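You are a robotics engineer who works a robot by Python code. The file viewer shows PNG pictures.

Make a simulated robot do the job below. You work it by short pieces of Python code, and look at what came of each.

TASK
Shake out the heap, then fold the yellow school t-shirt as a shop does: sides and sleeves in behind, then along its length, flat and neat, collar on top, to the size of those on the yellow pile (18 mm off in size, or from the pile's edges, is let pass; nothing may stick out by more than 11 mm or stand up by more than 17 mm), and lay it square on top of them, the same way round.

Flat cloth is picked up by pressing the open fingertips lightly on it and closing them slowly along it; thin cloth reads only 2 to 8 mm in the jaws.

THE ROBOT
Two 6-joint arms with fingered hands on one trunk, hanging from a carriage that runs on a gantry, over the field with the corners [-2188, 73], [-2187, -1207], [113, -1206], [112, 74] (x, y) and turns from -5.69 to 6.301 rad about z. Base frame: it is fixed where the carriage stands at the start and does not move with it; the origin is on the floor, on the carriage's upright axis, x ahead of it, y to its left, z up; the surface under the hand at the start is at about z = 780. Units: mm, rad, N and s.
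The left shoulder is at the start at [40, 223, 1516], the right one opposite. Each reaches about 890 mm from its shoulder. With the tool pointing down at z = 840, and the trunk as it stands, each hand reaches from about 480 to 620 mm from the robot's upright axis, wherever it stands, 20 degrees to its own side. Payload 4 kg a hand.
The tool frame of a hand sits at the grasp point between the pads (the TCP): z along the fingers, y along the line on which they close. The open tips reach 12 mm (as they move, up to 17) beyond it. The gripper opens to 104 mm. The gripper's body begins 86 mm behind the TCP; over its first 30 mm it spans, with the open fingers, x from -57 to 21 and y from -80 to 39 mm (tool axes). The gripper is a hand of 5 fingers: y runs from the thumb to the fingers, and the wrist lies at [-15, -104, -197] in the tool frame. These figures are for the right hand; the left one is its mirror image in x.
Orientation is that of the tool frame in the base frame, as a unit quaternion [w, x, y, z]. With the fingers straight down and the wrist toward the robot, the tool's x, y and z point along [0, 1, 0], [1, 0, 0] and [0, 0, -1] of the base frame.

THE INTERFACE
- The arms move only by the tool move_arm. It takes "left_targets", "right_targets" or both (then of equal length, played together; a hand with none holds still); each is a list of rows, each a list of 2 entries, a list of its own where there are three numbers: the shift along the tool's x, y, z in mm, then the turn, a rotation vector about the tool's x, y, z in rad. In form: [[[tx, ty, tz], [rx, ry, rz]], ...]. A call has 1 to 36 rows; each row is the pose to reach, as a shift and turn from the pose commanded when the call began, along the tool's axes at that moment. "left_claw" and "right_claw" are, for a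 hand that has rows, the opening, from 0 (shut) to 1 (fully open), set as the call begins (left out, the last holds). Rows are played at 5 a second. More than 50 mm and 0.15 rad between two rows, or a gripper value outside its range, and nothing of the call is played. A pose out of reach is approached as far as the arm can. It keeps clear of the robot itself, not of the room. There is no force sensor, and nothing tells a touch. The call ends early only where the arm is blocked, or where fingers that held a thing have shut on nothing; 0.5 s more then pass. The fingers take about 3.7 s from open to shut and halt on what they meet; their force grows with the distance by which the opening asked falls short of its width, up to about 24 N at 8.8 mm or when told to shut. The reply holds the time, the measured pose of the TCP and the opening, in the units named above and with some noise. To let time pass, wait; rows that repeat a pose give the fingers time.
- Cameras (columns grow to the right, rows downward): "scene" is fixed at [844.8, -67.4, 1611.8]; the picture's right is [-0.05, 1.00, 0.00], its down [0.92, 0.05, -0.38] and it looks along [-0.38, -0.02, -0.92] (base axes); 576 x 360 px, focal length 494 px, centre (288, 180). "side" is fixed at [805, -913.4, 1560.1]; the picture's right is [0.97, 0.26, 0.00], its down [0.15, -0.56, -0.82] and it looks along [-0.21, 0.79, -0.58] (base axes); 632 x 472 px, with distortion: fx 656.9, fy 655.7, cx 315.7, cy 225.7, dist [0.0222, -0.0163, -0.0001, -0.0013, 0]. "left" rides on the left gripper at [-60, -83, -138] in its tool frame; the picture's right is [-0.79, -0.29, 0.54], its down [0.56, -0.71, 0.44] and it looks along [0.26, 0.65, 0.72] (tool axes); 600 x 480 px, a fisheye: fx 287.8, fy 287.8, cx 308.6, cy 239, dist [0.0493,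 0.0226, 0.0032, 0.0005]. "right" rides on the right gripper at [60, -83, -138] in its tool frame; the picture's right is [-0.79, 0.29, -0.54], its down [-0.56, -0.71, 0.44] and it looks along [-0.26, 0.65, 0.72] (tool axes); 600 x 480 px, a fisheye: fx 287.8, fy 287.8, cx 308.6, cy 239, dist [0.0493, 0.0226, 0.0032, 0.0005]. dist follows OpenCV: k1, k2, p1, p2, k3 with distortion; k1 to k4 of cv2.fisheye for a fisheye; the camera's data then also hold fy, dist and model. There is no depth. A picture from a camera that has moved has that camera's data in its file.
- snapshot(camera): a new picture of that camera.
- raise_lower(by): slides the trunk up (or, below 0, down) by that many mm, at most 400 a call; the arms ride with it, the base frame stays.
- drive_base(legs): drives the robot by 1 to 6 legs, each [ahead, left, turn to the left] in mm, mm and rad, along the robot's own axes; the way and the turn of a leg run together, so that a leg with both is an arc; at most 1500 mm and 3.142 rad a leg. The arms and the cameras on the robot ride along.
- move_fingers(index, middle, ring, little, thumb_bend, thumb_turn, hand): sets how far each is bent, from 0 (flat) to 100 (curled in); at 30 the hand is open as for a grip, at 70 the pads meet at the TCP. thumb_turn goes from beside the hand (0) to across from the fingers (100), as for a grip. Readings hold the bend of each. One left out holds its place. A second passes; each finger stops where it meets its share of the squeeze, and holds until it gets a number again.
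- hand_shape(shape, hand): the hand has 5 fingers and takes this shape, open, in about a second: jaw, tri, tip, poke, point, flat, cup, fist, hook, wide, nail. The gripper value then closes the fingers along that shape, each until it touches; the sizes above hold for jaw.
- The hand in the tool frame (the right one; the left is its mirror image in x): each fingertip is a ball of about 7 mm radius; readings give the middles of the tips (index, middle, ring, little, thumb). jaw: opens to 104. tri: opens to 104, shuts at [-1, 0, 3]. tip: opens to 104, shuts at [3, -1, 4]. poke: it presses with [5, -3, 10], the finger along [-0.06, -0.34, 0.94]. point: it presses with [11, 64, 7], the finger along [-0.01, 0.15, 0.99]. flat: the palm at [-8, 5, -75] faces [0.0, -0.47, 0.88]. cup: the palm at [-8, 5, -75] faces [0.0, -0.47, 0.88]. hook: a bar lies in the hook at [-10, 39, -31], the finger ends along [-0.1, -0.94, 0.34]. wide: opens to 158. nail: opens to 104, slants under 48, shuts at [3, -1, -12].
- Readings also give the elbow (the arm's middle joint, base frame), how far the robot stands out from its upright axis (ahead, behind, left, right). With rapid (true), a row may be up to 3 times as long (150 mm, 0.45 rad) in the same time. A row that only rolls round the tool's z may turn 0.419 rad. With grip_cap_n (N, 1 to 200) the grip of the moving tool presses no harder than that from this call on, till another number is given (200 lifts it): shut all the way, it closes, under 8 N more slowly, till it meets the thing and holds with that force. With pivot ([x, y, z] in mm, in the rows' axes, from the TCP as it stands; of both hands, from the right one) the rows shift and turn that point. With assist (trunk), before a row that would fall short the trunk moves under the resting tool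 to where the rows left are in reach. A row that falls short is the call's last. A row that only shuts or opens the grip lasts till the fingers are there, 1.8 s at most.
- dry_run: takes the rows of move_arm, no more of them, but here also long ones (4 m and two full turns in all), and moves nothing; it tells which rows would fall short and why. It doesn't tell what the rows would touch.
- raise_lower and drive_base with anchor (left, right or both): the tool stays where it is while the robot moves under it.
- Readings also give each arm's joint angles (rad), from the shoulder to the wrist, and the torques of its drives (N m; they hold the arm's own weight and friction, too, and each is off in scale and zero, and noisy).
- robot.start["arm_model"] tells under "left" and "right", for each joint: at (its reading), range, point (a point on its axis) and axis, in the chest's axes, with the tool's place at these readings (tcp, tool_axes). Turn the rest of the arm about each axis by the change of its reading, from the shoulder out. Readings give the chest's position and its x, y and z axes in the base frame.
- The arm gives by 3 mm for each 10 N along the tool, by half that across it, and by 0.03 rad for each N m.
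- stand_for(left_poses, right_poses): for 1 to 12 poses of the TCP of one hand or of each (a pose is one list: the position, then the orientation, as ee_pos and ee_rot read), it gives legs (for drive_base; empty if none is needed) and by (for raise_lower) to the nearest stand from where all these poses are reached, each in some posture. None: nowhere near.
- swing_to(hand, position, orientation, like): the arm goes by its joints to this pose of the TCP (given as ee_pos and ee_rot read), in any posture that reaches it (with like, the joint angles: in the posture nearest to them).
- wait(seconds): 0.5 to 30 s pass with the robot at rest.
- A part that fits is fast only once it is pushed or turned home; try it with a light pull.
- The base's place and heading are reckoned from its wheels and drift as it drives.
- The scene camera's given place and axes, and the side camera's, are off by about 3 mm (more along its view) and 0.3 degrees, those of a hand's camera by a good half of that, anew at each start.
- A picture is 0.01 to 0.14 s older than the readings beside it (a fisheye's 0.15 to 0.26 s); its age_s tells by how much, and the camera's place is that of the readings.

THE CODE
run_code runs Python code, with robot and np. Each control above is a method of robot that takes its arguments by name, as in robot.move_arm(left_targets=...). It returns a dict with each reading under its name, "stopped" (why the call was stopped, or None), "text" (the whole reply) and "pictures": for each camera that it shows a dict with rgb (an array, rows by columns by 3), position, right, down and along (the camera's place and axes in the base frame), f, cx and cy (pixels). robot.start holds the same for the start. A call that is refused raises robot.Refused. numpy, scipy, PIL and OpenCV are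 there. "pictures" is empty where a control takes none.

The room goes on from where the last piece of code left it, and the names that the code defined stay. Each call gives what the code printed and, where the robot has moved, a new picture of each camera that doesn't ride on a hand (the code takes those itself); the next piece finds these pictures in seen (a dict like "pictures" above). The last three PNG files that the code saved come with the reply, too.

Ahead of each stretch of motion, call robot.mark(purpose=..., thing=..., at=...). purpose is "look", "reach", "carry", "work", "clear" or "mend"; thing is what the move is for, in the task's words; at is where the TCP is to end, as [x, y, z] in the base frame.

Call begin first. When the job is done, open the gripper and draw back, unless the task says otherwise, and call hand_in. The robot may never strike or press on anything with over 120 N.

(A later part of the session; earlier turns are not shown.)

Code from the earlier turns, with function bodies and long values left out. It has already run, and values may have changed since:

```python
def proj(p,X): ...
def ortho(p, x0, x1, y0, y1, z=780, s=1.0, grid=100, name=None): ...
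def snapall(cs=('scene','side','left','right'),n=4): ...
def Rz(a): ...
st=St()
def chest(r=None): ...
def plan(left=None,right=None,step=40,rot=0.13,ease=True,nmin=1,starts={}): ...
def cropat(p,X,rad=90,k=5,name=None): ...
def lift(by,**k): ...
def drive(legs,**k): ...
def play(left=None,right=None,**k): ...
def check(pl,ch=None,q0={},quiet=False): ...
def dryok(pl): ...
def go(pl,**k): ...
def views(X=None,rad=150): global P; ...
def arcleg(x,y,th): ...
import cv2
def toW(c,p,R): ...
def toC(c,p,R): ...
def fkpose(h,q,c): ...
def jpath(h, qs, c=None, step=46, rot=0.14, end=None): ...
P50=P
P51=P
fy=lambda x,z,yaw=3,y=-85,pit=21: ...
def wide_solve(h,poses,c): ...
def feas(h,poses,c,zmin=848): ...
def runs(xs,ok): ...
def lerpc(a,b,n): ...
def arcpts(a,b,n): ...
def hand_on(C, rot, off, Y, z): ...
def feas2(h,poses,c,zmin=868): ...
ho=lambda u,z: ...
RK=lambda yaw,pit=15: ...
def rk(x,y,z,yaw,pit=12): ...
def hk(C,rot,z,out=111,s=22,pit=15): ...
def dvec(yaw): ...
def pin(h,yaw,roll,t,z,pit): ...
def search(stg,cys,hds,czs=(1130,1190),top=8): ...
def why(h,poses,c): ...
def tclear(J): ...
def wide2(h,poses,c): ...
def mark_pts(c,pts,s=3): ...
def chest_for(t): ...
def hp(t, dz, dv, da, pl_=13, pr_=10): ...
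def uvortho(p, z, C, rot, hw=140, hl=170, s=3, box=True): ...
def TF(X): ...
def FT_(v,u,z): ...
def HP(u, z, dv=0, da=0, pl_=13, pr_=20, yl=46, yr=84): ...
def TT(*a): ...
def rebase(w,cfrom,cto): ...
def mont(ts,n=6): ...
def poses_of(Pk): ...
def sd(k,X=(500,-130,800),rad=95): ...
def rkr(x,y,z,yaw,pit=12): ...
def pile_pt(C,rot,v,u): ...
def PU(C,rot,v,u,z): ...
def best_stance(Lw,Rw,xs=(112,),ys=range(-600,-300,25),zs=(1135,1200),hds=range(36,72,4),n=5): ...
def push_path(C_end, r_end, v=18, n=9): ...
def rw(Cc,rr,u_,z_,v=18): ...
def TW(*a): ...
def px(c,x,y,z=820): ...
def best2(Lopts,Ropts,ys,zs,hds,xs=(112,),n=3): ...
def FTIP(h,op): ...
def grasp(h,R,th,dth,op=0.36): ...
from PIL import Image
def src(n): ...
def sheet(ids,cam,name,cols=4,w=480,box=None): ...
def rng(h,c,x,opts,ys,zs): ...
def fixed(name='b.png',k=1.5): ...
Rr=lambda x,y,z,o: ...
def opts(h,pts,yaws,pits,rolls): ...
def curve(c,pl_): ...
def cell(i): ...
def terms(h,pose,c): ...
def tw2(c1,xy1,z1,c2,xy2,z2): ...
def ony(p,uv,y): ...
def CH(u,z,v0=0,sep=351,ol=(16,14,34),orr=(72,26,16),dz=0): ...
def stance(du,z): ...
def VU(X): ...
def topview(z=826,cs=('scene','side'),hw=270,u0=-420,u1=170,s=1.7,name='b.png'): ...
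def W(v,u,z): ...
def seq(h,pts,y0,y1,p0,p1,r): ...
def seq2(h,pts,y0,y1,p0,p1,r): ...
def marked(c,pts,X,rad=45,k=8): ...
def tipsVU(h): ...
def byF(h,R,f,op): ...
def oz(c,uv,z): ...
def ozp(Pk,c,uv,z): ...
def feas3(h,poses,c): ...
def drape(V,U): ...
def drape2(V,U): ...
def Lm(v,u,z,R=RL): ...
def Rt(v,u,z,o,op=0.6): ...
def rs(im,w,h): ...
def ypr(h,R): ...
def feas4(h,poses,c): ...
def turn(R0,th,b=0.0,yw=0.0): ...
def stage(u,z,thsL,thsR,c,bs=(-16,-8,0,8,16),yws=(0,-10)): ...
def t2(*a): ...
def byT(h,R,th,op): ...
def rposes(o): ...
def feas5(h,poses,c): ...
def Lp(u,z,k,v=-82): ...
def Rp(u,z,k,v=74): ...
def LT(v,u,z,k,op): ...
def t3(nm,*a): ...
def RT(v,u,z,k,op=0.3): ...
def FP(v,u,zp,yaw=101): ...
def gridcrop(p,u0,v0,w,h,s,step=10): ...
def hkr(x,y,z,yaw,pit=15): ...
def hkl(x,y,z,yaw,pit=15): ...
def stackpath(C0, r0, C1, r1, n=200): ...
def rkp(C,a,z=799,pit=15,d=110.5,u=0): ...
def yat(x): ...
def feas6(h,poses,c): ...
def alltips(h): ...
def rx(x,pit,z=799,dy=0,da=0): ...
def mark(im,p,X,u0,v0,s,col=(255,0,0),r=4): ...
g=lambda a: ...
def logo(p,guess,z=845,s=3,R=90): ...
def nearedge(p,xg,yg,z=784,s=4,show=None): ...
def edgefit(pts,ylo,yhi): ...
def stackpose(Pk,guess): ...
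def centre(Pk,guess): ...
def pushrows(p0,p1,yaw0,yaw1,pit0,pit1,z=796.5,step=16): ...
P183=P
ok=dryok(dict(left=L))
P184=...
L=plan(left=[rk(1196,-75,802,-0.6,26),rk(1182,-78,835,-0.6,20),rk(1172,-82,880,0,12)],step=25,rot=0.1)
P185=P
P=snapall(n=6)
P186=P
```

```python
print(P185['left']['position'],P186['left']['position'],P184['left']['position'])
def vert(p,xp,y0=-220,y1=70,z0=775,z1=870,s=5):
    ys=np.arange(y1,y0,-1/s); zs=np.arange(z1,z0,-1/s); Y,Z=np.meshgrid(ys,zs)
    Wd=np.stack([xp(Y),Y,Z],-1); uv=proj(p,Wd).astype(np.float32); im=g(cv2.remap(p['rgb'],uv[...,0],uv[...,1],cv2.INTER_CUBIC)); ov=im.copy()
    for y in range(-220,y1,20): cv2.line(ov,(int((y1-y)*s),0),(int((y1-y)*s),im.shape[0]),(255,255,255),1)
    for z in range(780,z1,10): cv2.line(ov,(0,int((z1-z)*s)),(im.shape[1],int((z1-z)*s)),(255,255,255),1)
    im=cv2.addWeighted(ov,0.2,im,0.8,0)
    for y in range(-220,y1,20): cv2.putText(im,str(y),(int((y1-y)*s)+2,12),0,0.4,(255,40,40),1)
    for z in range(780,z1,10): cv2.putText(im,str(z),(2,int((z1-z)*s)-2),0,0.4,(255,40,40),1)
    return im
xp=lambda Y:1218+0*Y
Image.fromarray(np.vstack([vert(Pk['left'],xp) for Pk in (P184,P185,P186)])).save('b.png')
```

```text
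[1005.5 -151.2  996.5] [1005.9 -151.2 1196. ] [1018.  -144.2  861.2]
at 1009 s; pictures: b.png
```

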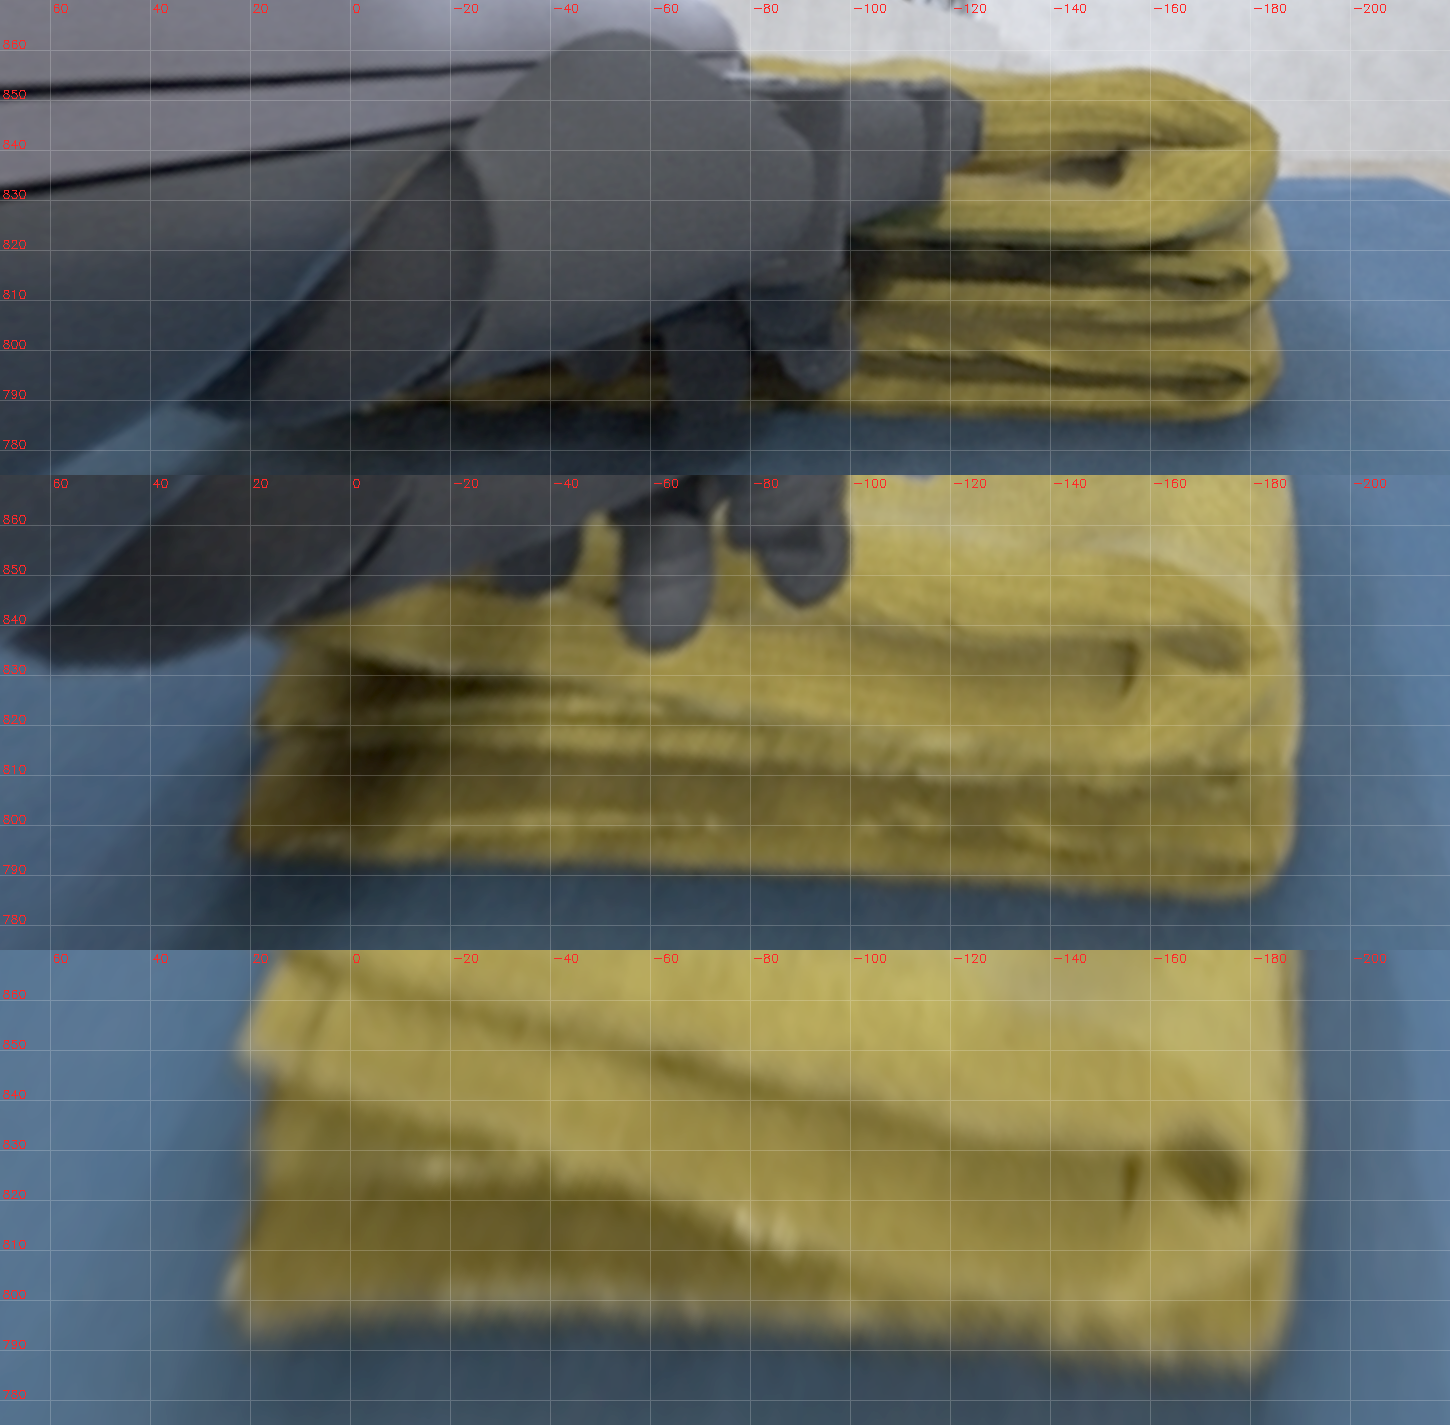

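```python
c=chest(); p0,R0=st.cmd['left']
tgt=(p0+np.array([-110,15,0]),R0)
pl=plan(left=[tgt],step=30)
pl['right']=[st.cmd['right']]*len(pl['left'])
if not check(pl):
    tgt=(p0+np.array([-90,50,-20]),R0); pl=plan(left=[tgt],step=30); pl['right']=[st.cmd['right']]*len(pl['left']); print('alt',check(pl))
if check(pl,quiet=True) and dryok(pl):
    robot.mark(purpose='clear',thing='yellow pile with the folded t-shirt',at=[float(x) for x in tgt[0]])
    r=play(**pl,lc=1,rc=1); print(r['left_bend'],r['right_bend'])
views(); P=snapall(n=6); P187=P
print(logo(P['left'],(1310,-100),z=845))
Image.fromarray(np.hstack([robot.start['pictures']['side']['rgb'],P['side']['rgb']])).save('b.png')
Image.fromarray(np.asarray(cropat(P['left'],np.array([1310,-78,830.]),100,6))).save('c.png')
```

```text
left n 5 maxerr 135.1 [1, 2, 3, 4] body 1.50@4 lim 0.46 |q5| 1.09 dq 0.38 elb y<75 z>1150 wr y<-71 z>1241 end [ 0.25  1.3   1.56  0.69 -1.54  1.14]
right n 5 maxerr 0.0  body 0.44@4 lim 0.44 |q5| 1.48 dq 0.00 elb y<-496 z>1121 wr y<-644 z>1405 end [ 1.16  0.04  1.76  0.92 -1.48 -0.17]
left n 5 maxerr 131.9 [1, 2, 3, 4] body 1.51@4 lim 0.60 |q5| 1.05 dq 0.38 elb y<75 z>1152 wr y<-66 z>1231 end [ 0.23  1.32  1.39  0.74 -1.41  1.04]
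right n 5 maxerr 0.0  body 0.44@4 lim 0.44 |q5| 1.48 dq 0.00 elb y<-496 z>1121 wr y<-644 z>1405 end [ 1.16  0.04  1.76  0.92 -1.48 -0.17]
alt False
(array([1310.3, -109.2]), np.float64(-8.6), array([1317.9,  -77.7]), np.float64(-13.6), 20095)
at 1009 s; pictures: a.png, b.png, c.png
```

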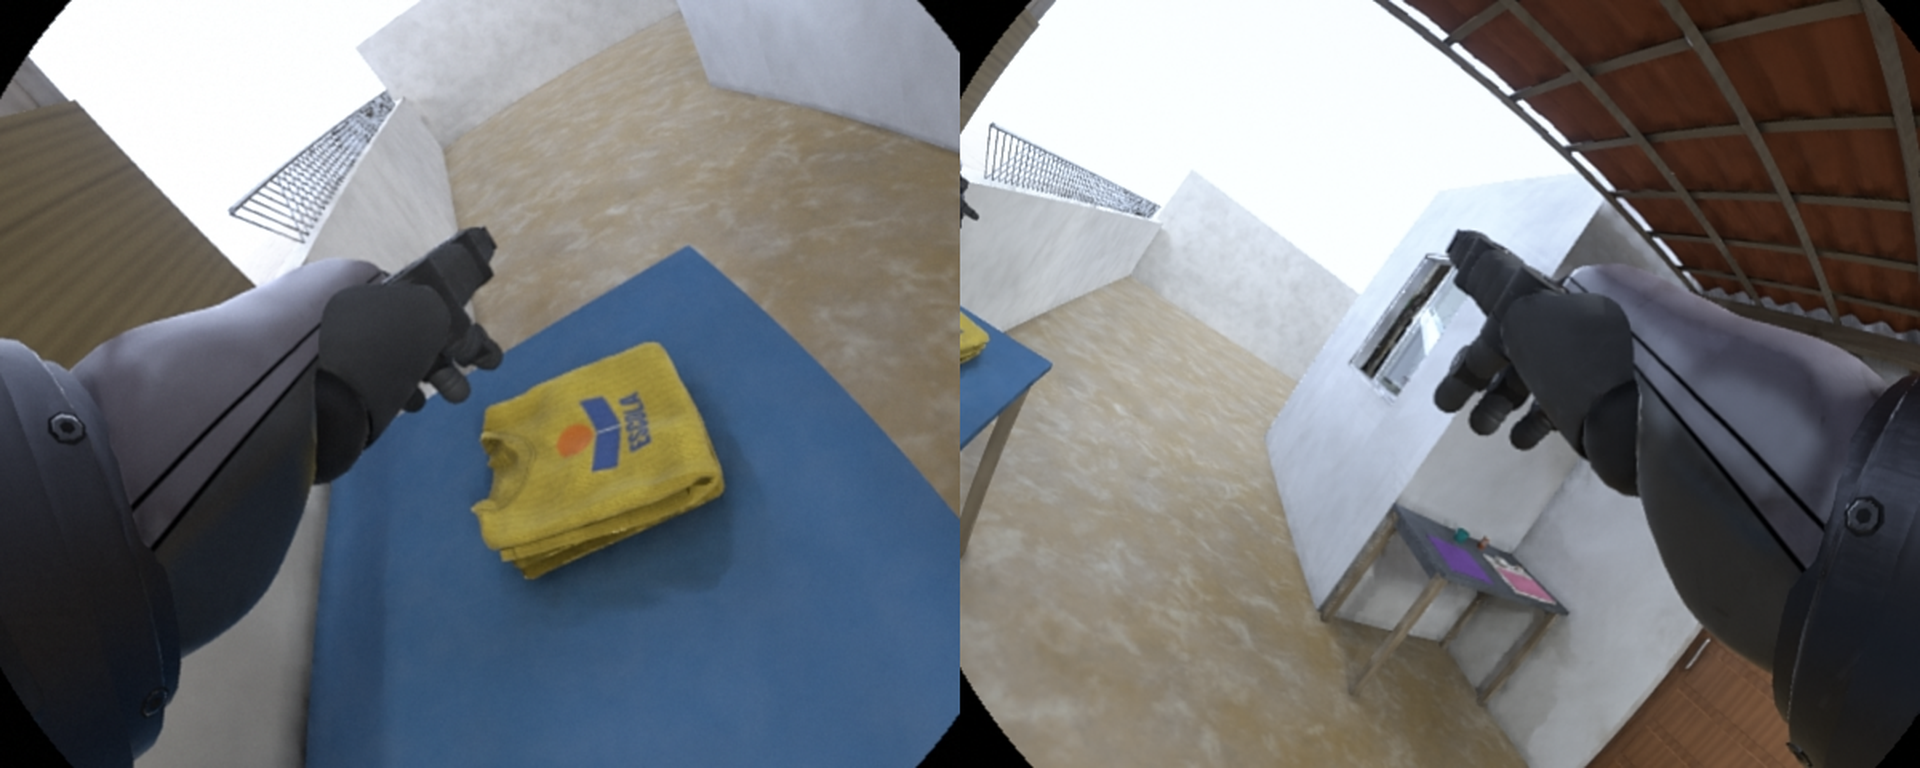

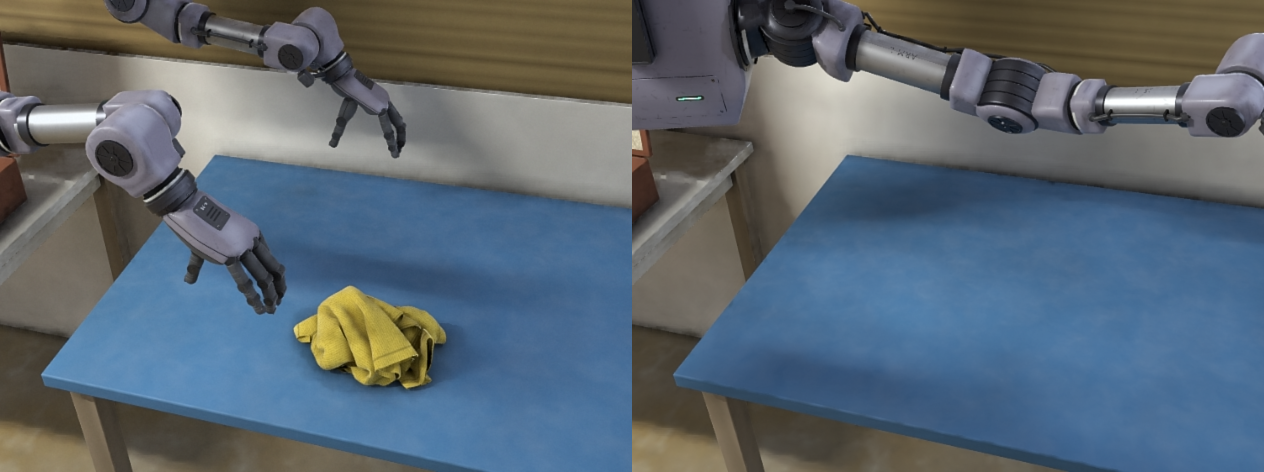

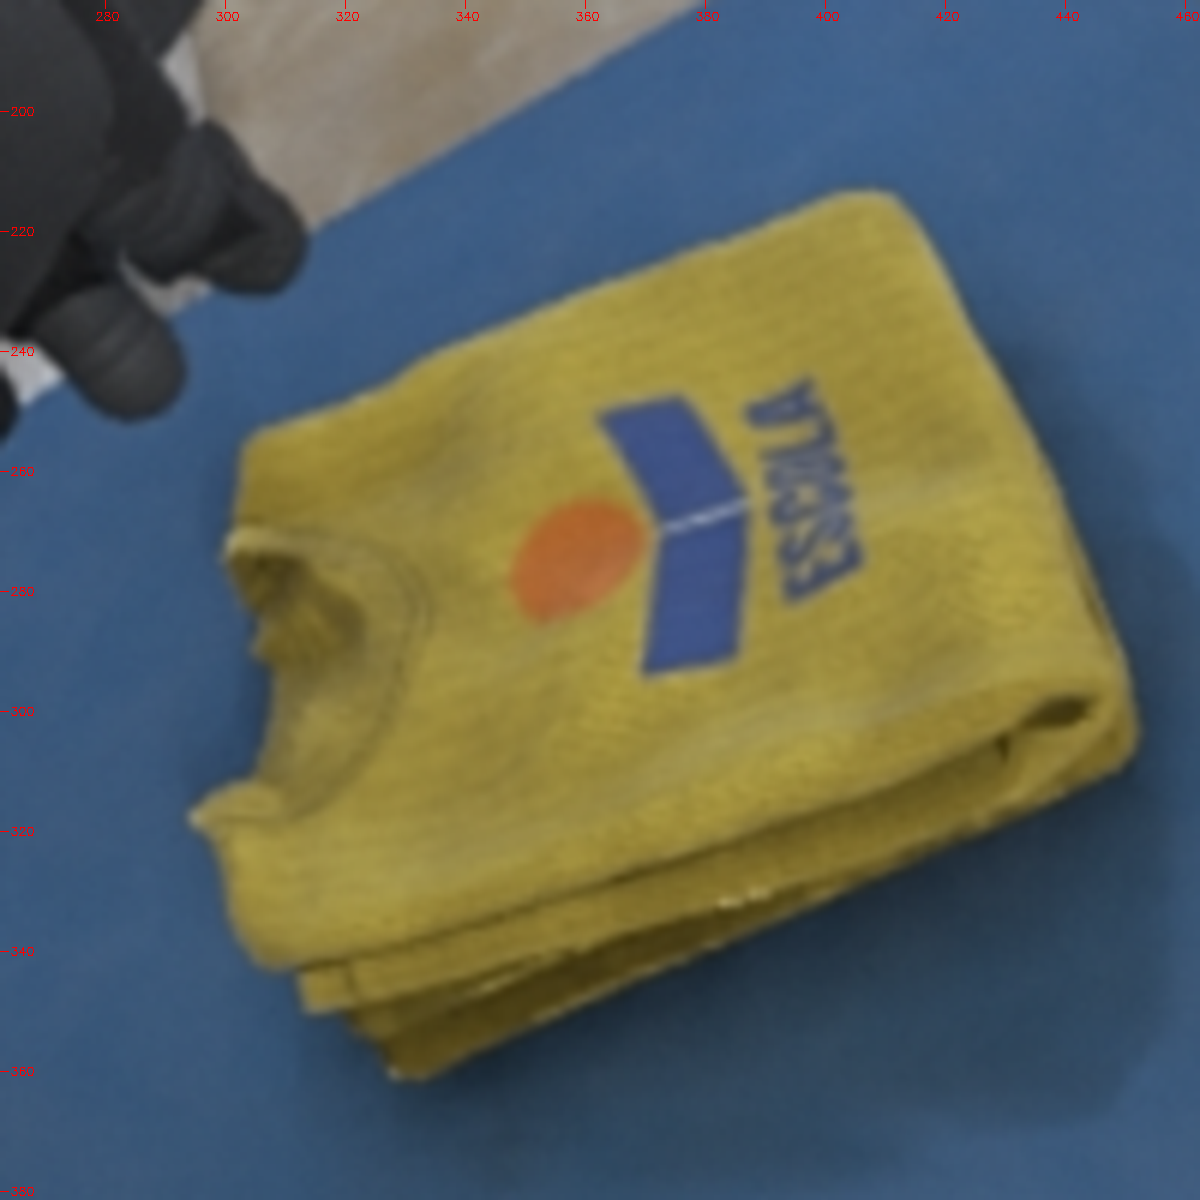

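```python
p0,R0=st.cmd['left']; done=False
for d,yw in (((-110,-70,0),-8),((-120,-110,0),-12),((-100,-140,0),-15)):
    tgt=(p0+np.array(d,float),Rz(np.radians(yw))@R0)
    pl=plan(left=[tgt],step=32); pl['right']=[st.cmd['right']]*len(pl['left'])
    if check(pl) and st.qend['left'][1]<1.3 and dryok(pl):
        robot.mark(purpose='clear',thing='yellow pile with the folded t-shirt',at=[float(x) for x in tgt[0]])
        r=play(**pl,lc=1,rc=1); print(r['left_bend'],r['right_bend']); done=True; break
print(done)
views(); P=snapall(n=6); P188=P
print(logo(P['left'],(1310,-100),z=845))
Image.fromarray(np.asarray(cropat(P['left'],np.array([1310,-78,830.]),100,6))).save('c.png')
```

```text
left n 6 maxerr 69.3 [2, 3, 4, 5] body 1.50@0 lim 0.86 |q5| 1.00 dq 0.36 elb y<81 z>1146 wr y<-78 z>1240 end [-0.03  1.53  1.58  0.83 -1.15  1.25]
right n 6 maxerr 0.0  body 0.44@4 lim 0.44 |q5| 1.48 dq 0.00 elb y<-496 z>1121 wr y<-644 z>1405 end [ 1.16  0.04  1.76  0.92 -1.48 -0.17]
left n 7 maxerr 33.9 [3, 4, 5, 6] body 1.50@0 lim 0.88 |q5| 0.99 dq 0.34 elb y<81 z>1145 wr y<-79 z>1242 end [-0.04  1.54  1.58  0.81 -1.08  1.24]
right n 7 maxerr 0.0  body 0.44@4 lim 0.44 |q5| 1.48 dq 0.00 elb y<-496 z>1121 wr y<-644 z>1405 end [ 1.16  0.04  1.76  0.92 -1.48 -0.17]
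left n 7 maxerr 0.0  body 1.39@6 lim 0.76 |q5| 1.11 dq 0.14 elb y<32 z>1117 wr y<-81 z>1242 end [ 0.44  1.16  1.37  0.54 -1.25  0.8 ]
right n 7 maxerr 0.0  body 0.44@4 lim 0.44 |q5| 1.48 dq 0.00 elb y<-496 z>1121 wr y<-644 z>1405 end [ 1.16  0.04  1.76  0.92 -1.48 -0.17]
t 1010.5 stopped None chest [ 112.     -66.1   1229.8     -1.187]
  left [1014.6 -234.9 1073.3] err [0.5 0.  0.7] rot err 0.009 w 0.0 q [ 0.46  1.14  0.    1.36  0.53 -1.26  0.78] elb [658.0, 13.0, 1116.0]
  right [ 258.5 -697.3 1358.3] err [0.1 0.  0.4] rot err 0.000 w 96.1 q [ 1.16  0.04  0.    1.76  0.92 -1.48 -0.16] elb [29.0, -496.0, 1121.0]
[1.0, 0.0, 0.0, 2.0, 71.0, 0.0] [1.0, 0.0, 0.0, 3.0, 70.0, 1.0]
True
(array([1307.7, -114.4]), np.float64(-8.5), array([1317.5,  -82.7]), np.float64(-17.2), 20598)
at 1010 s; pictures: scene, side, a.png, c.png
```

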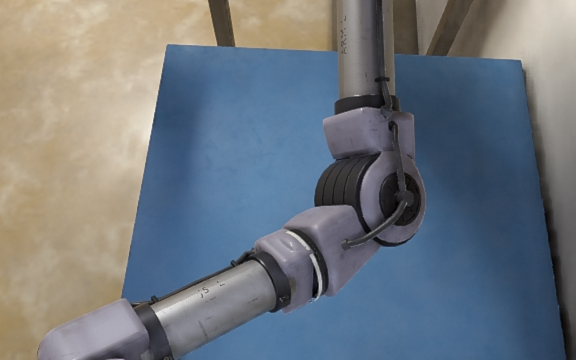

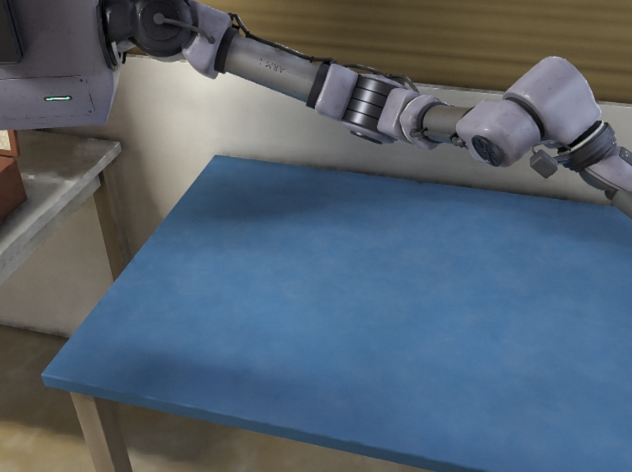

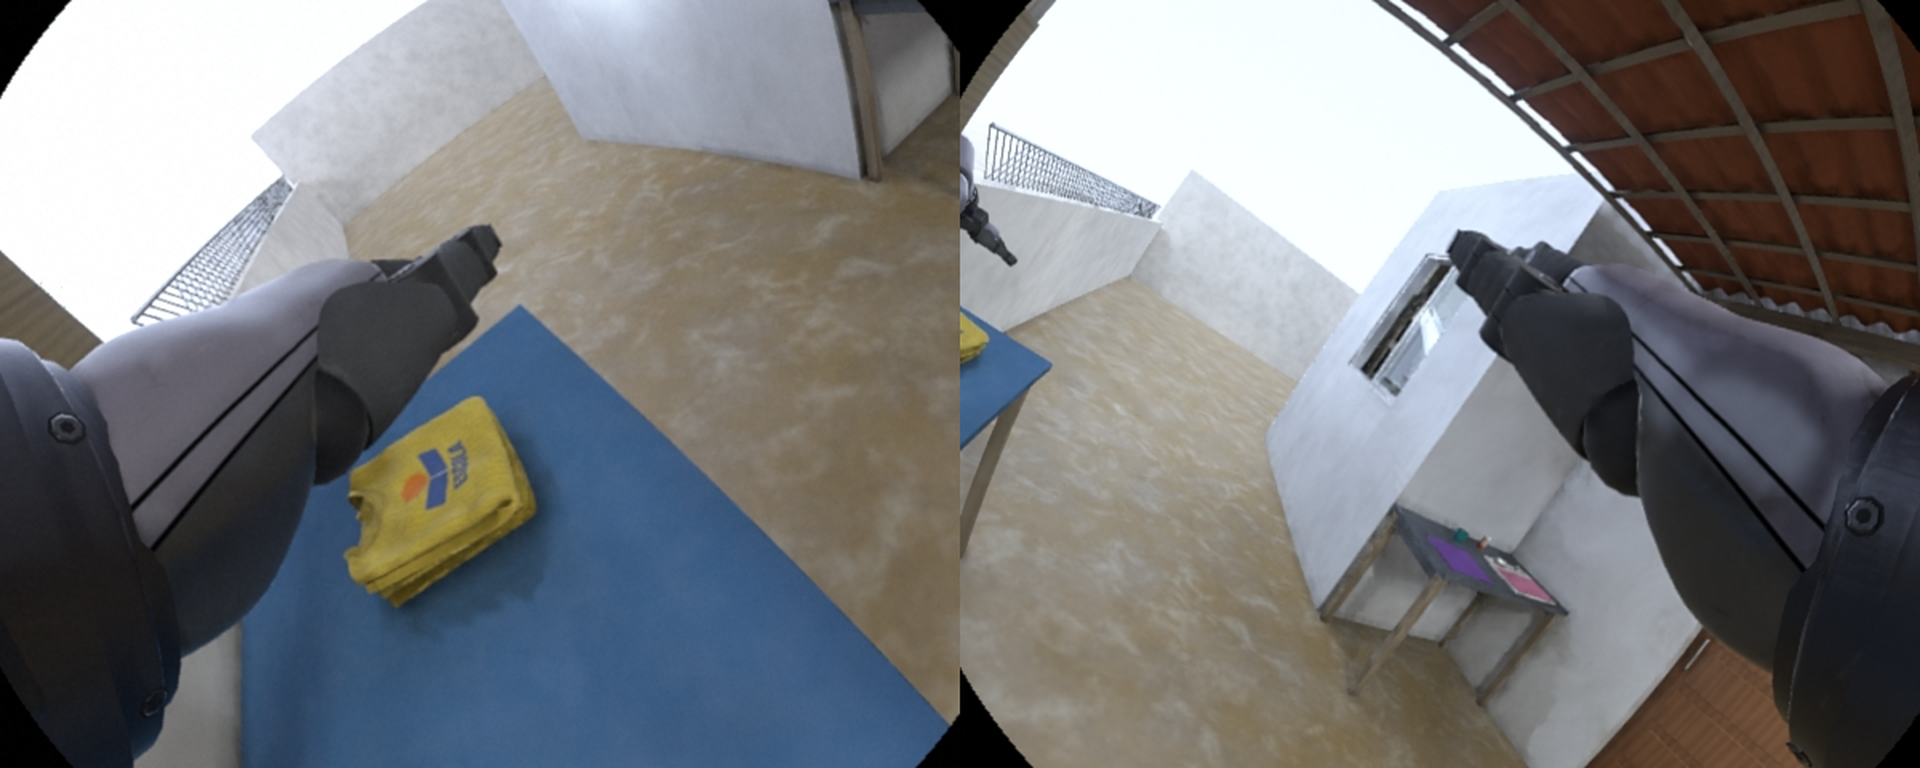

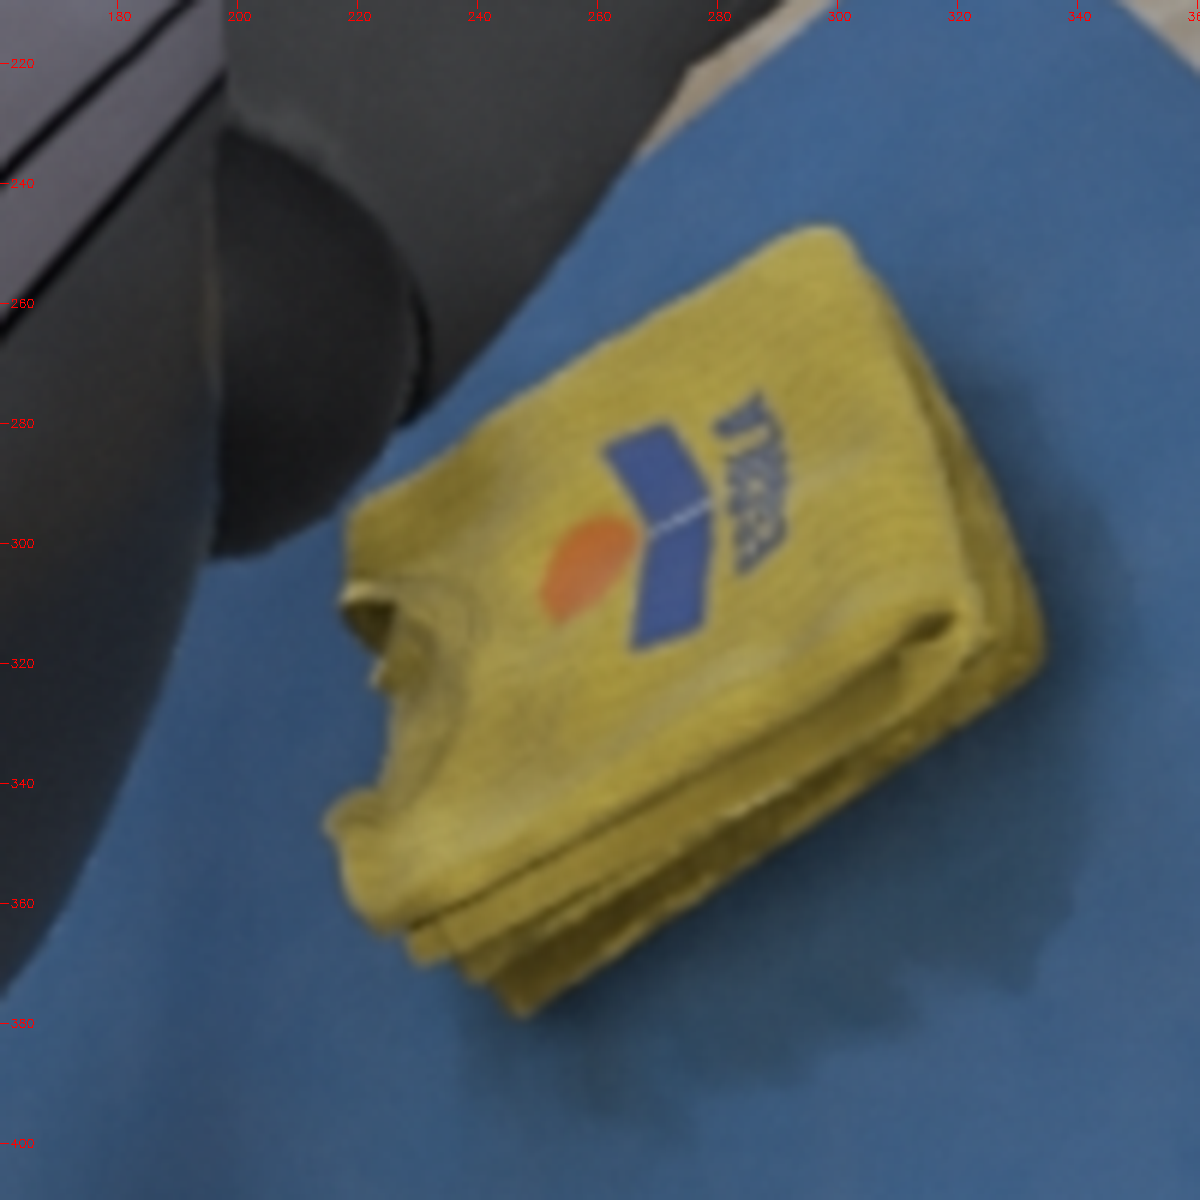

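Request:
hand_in()

```text
Handed in.
```

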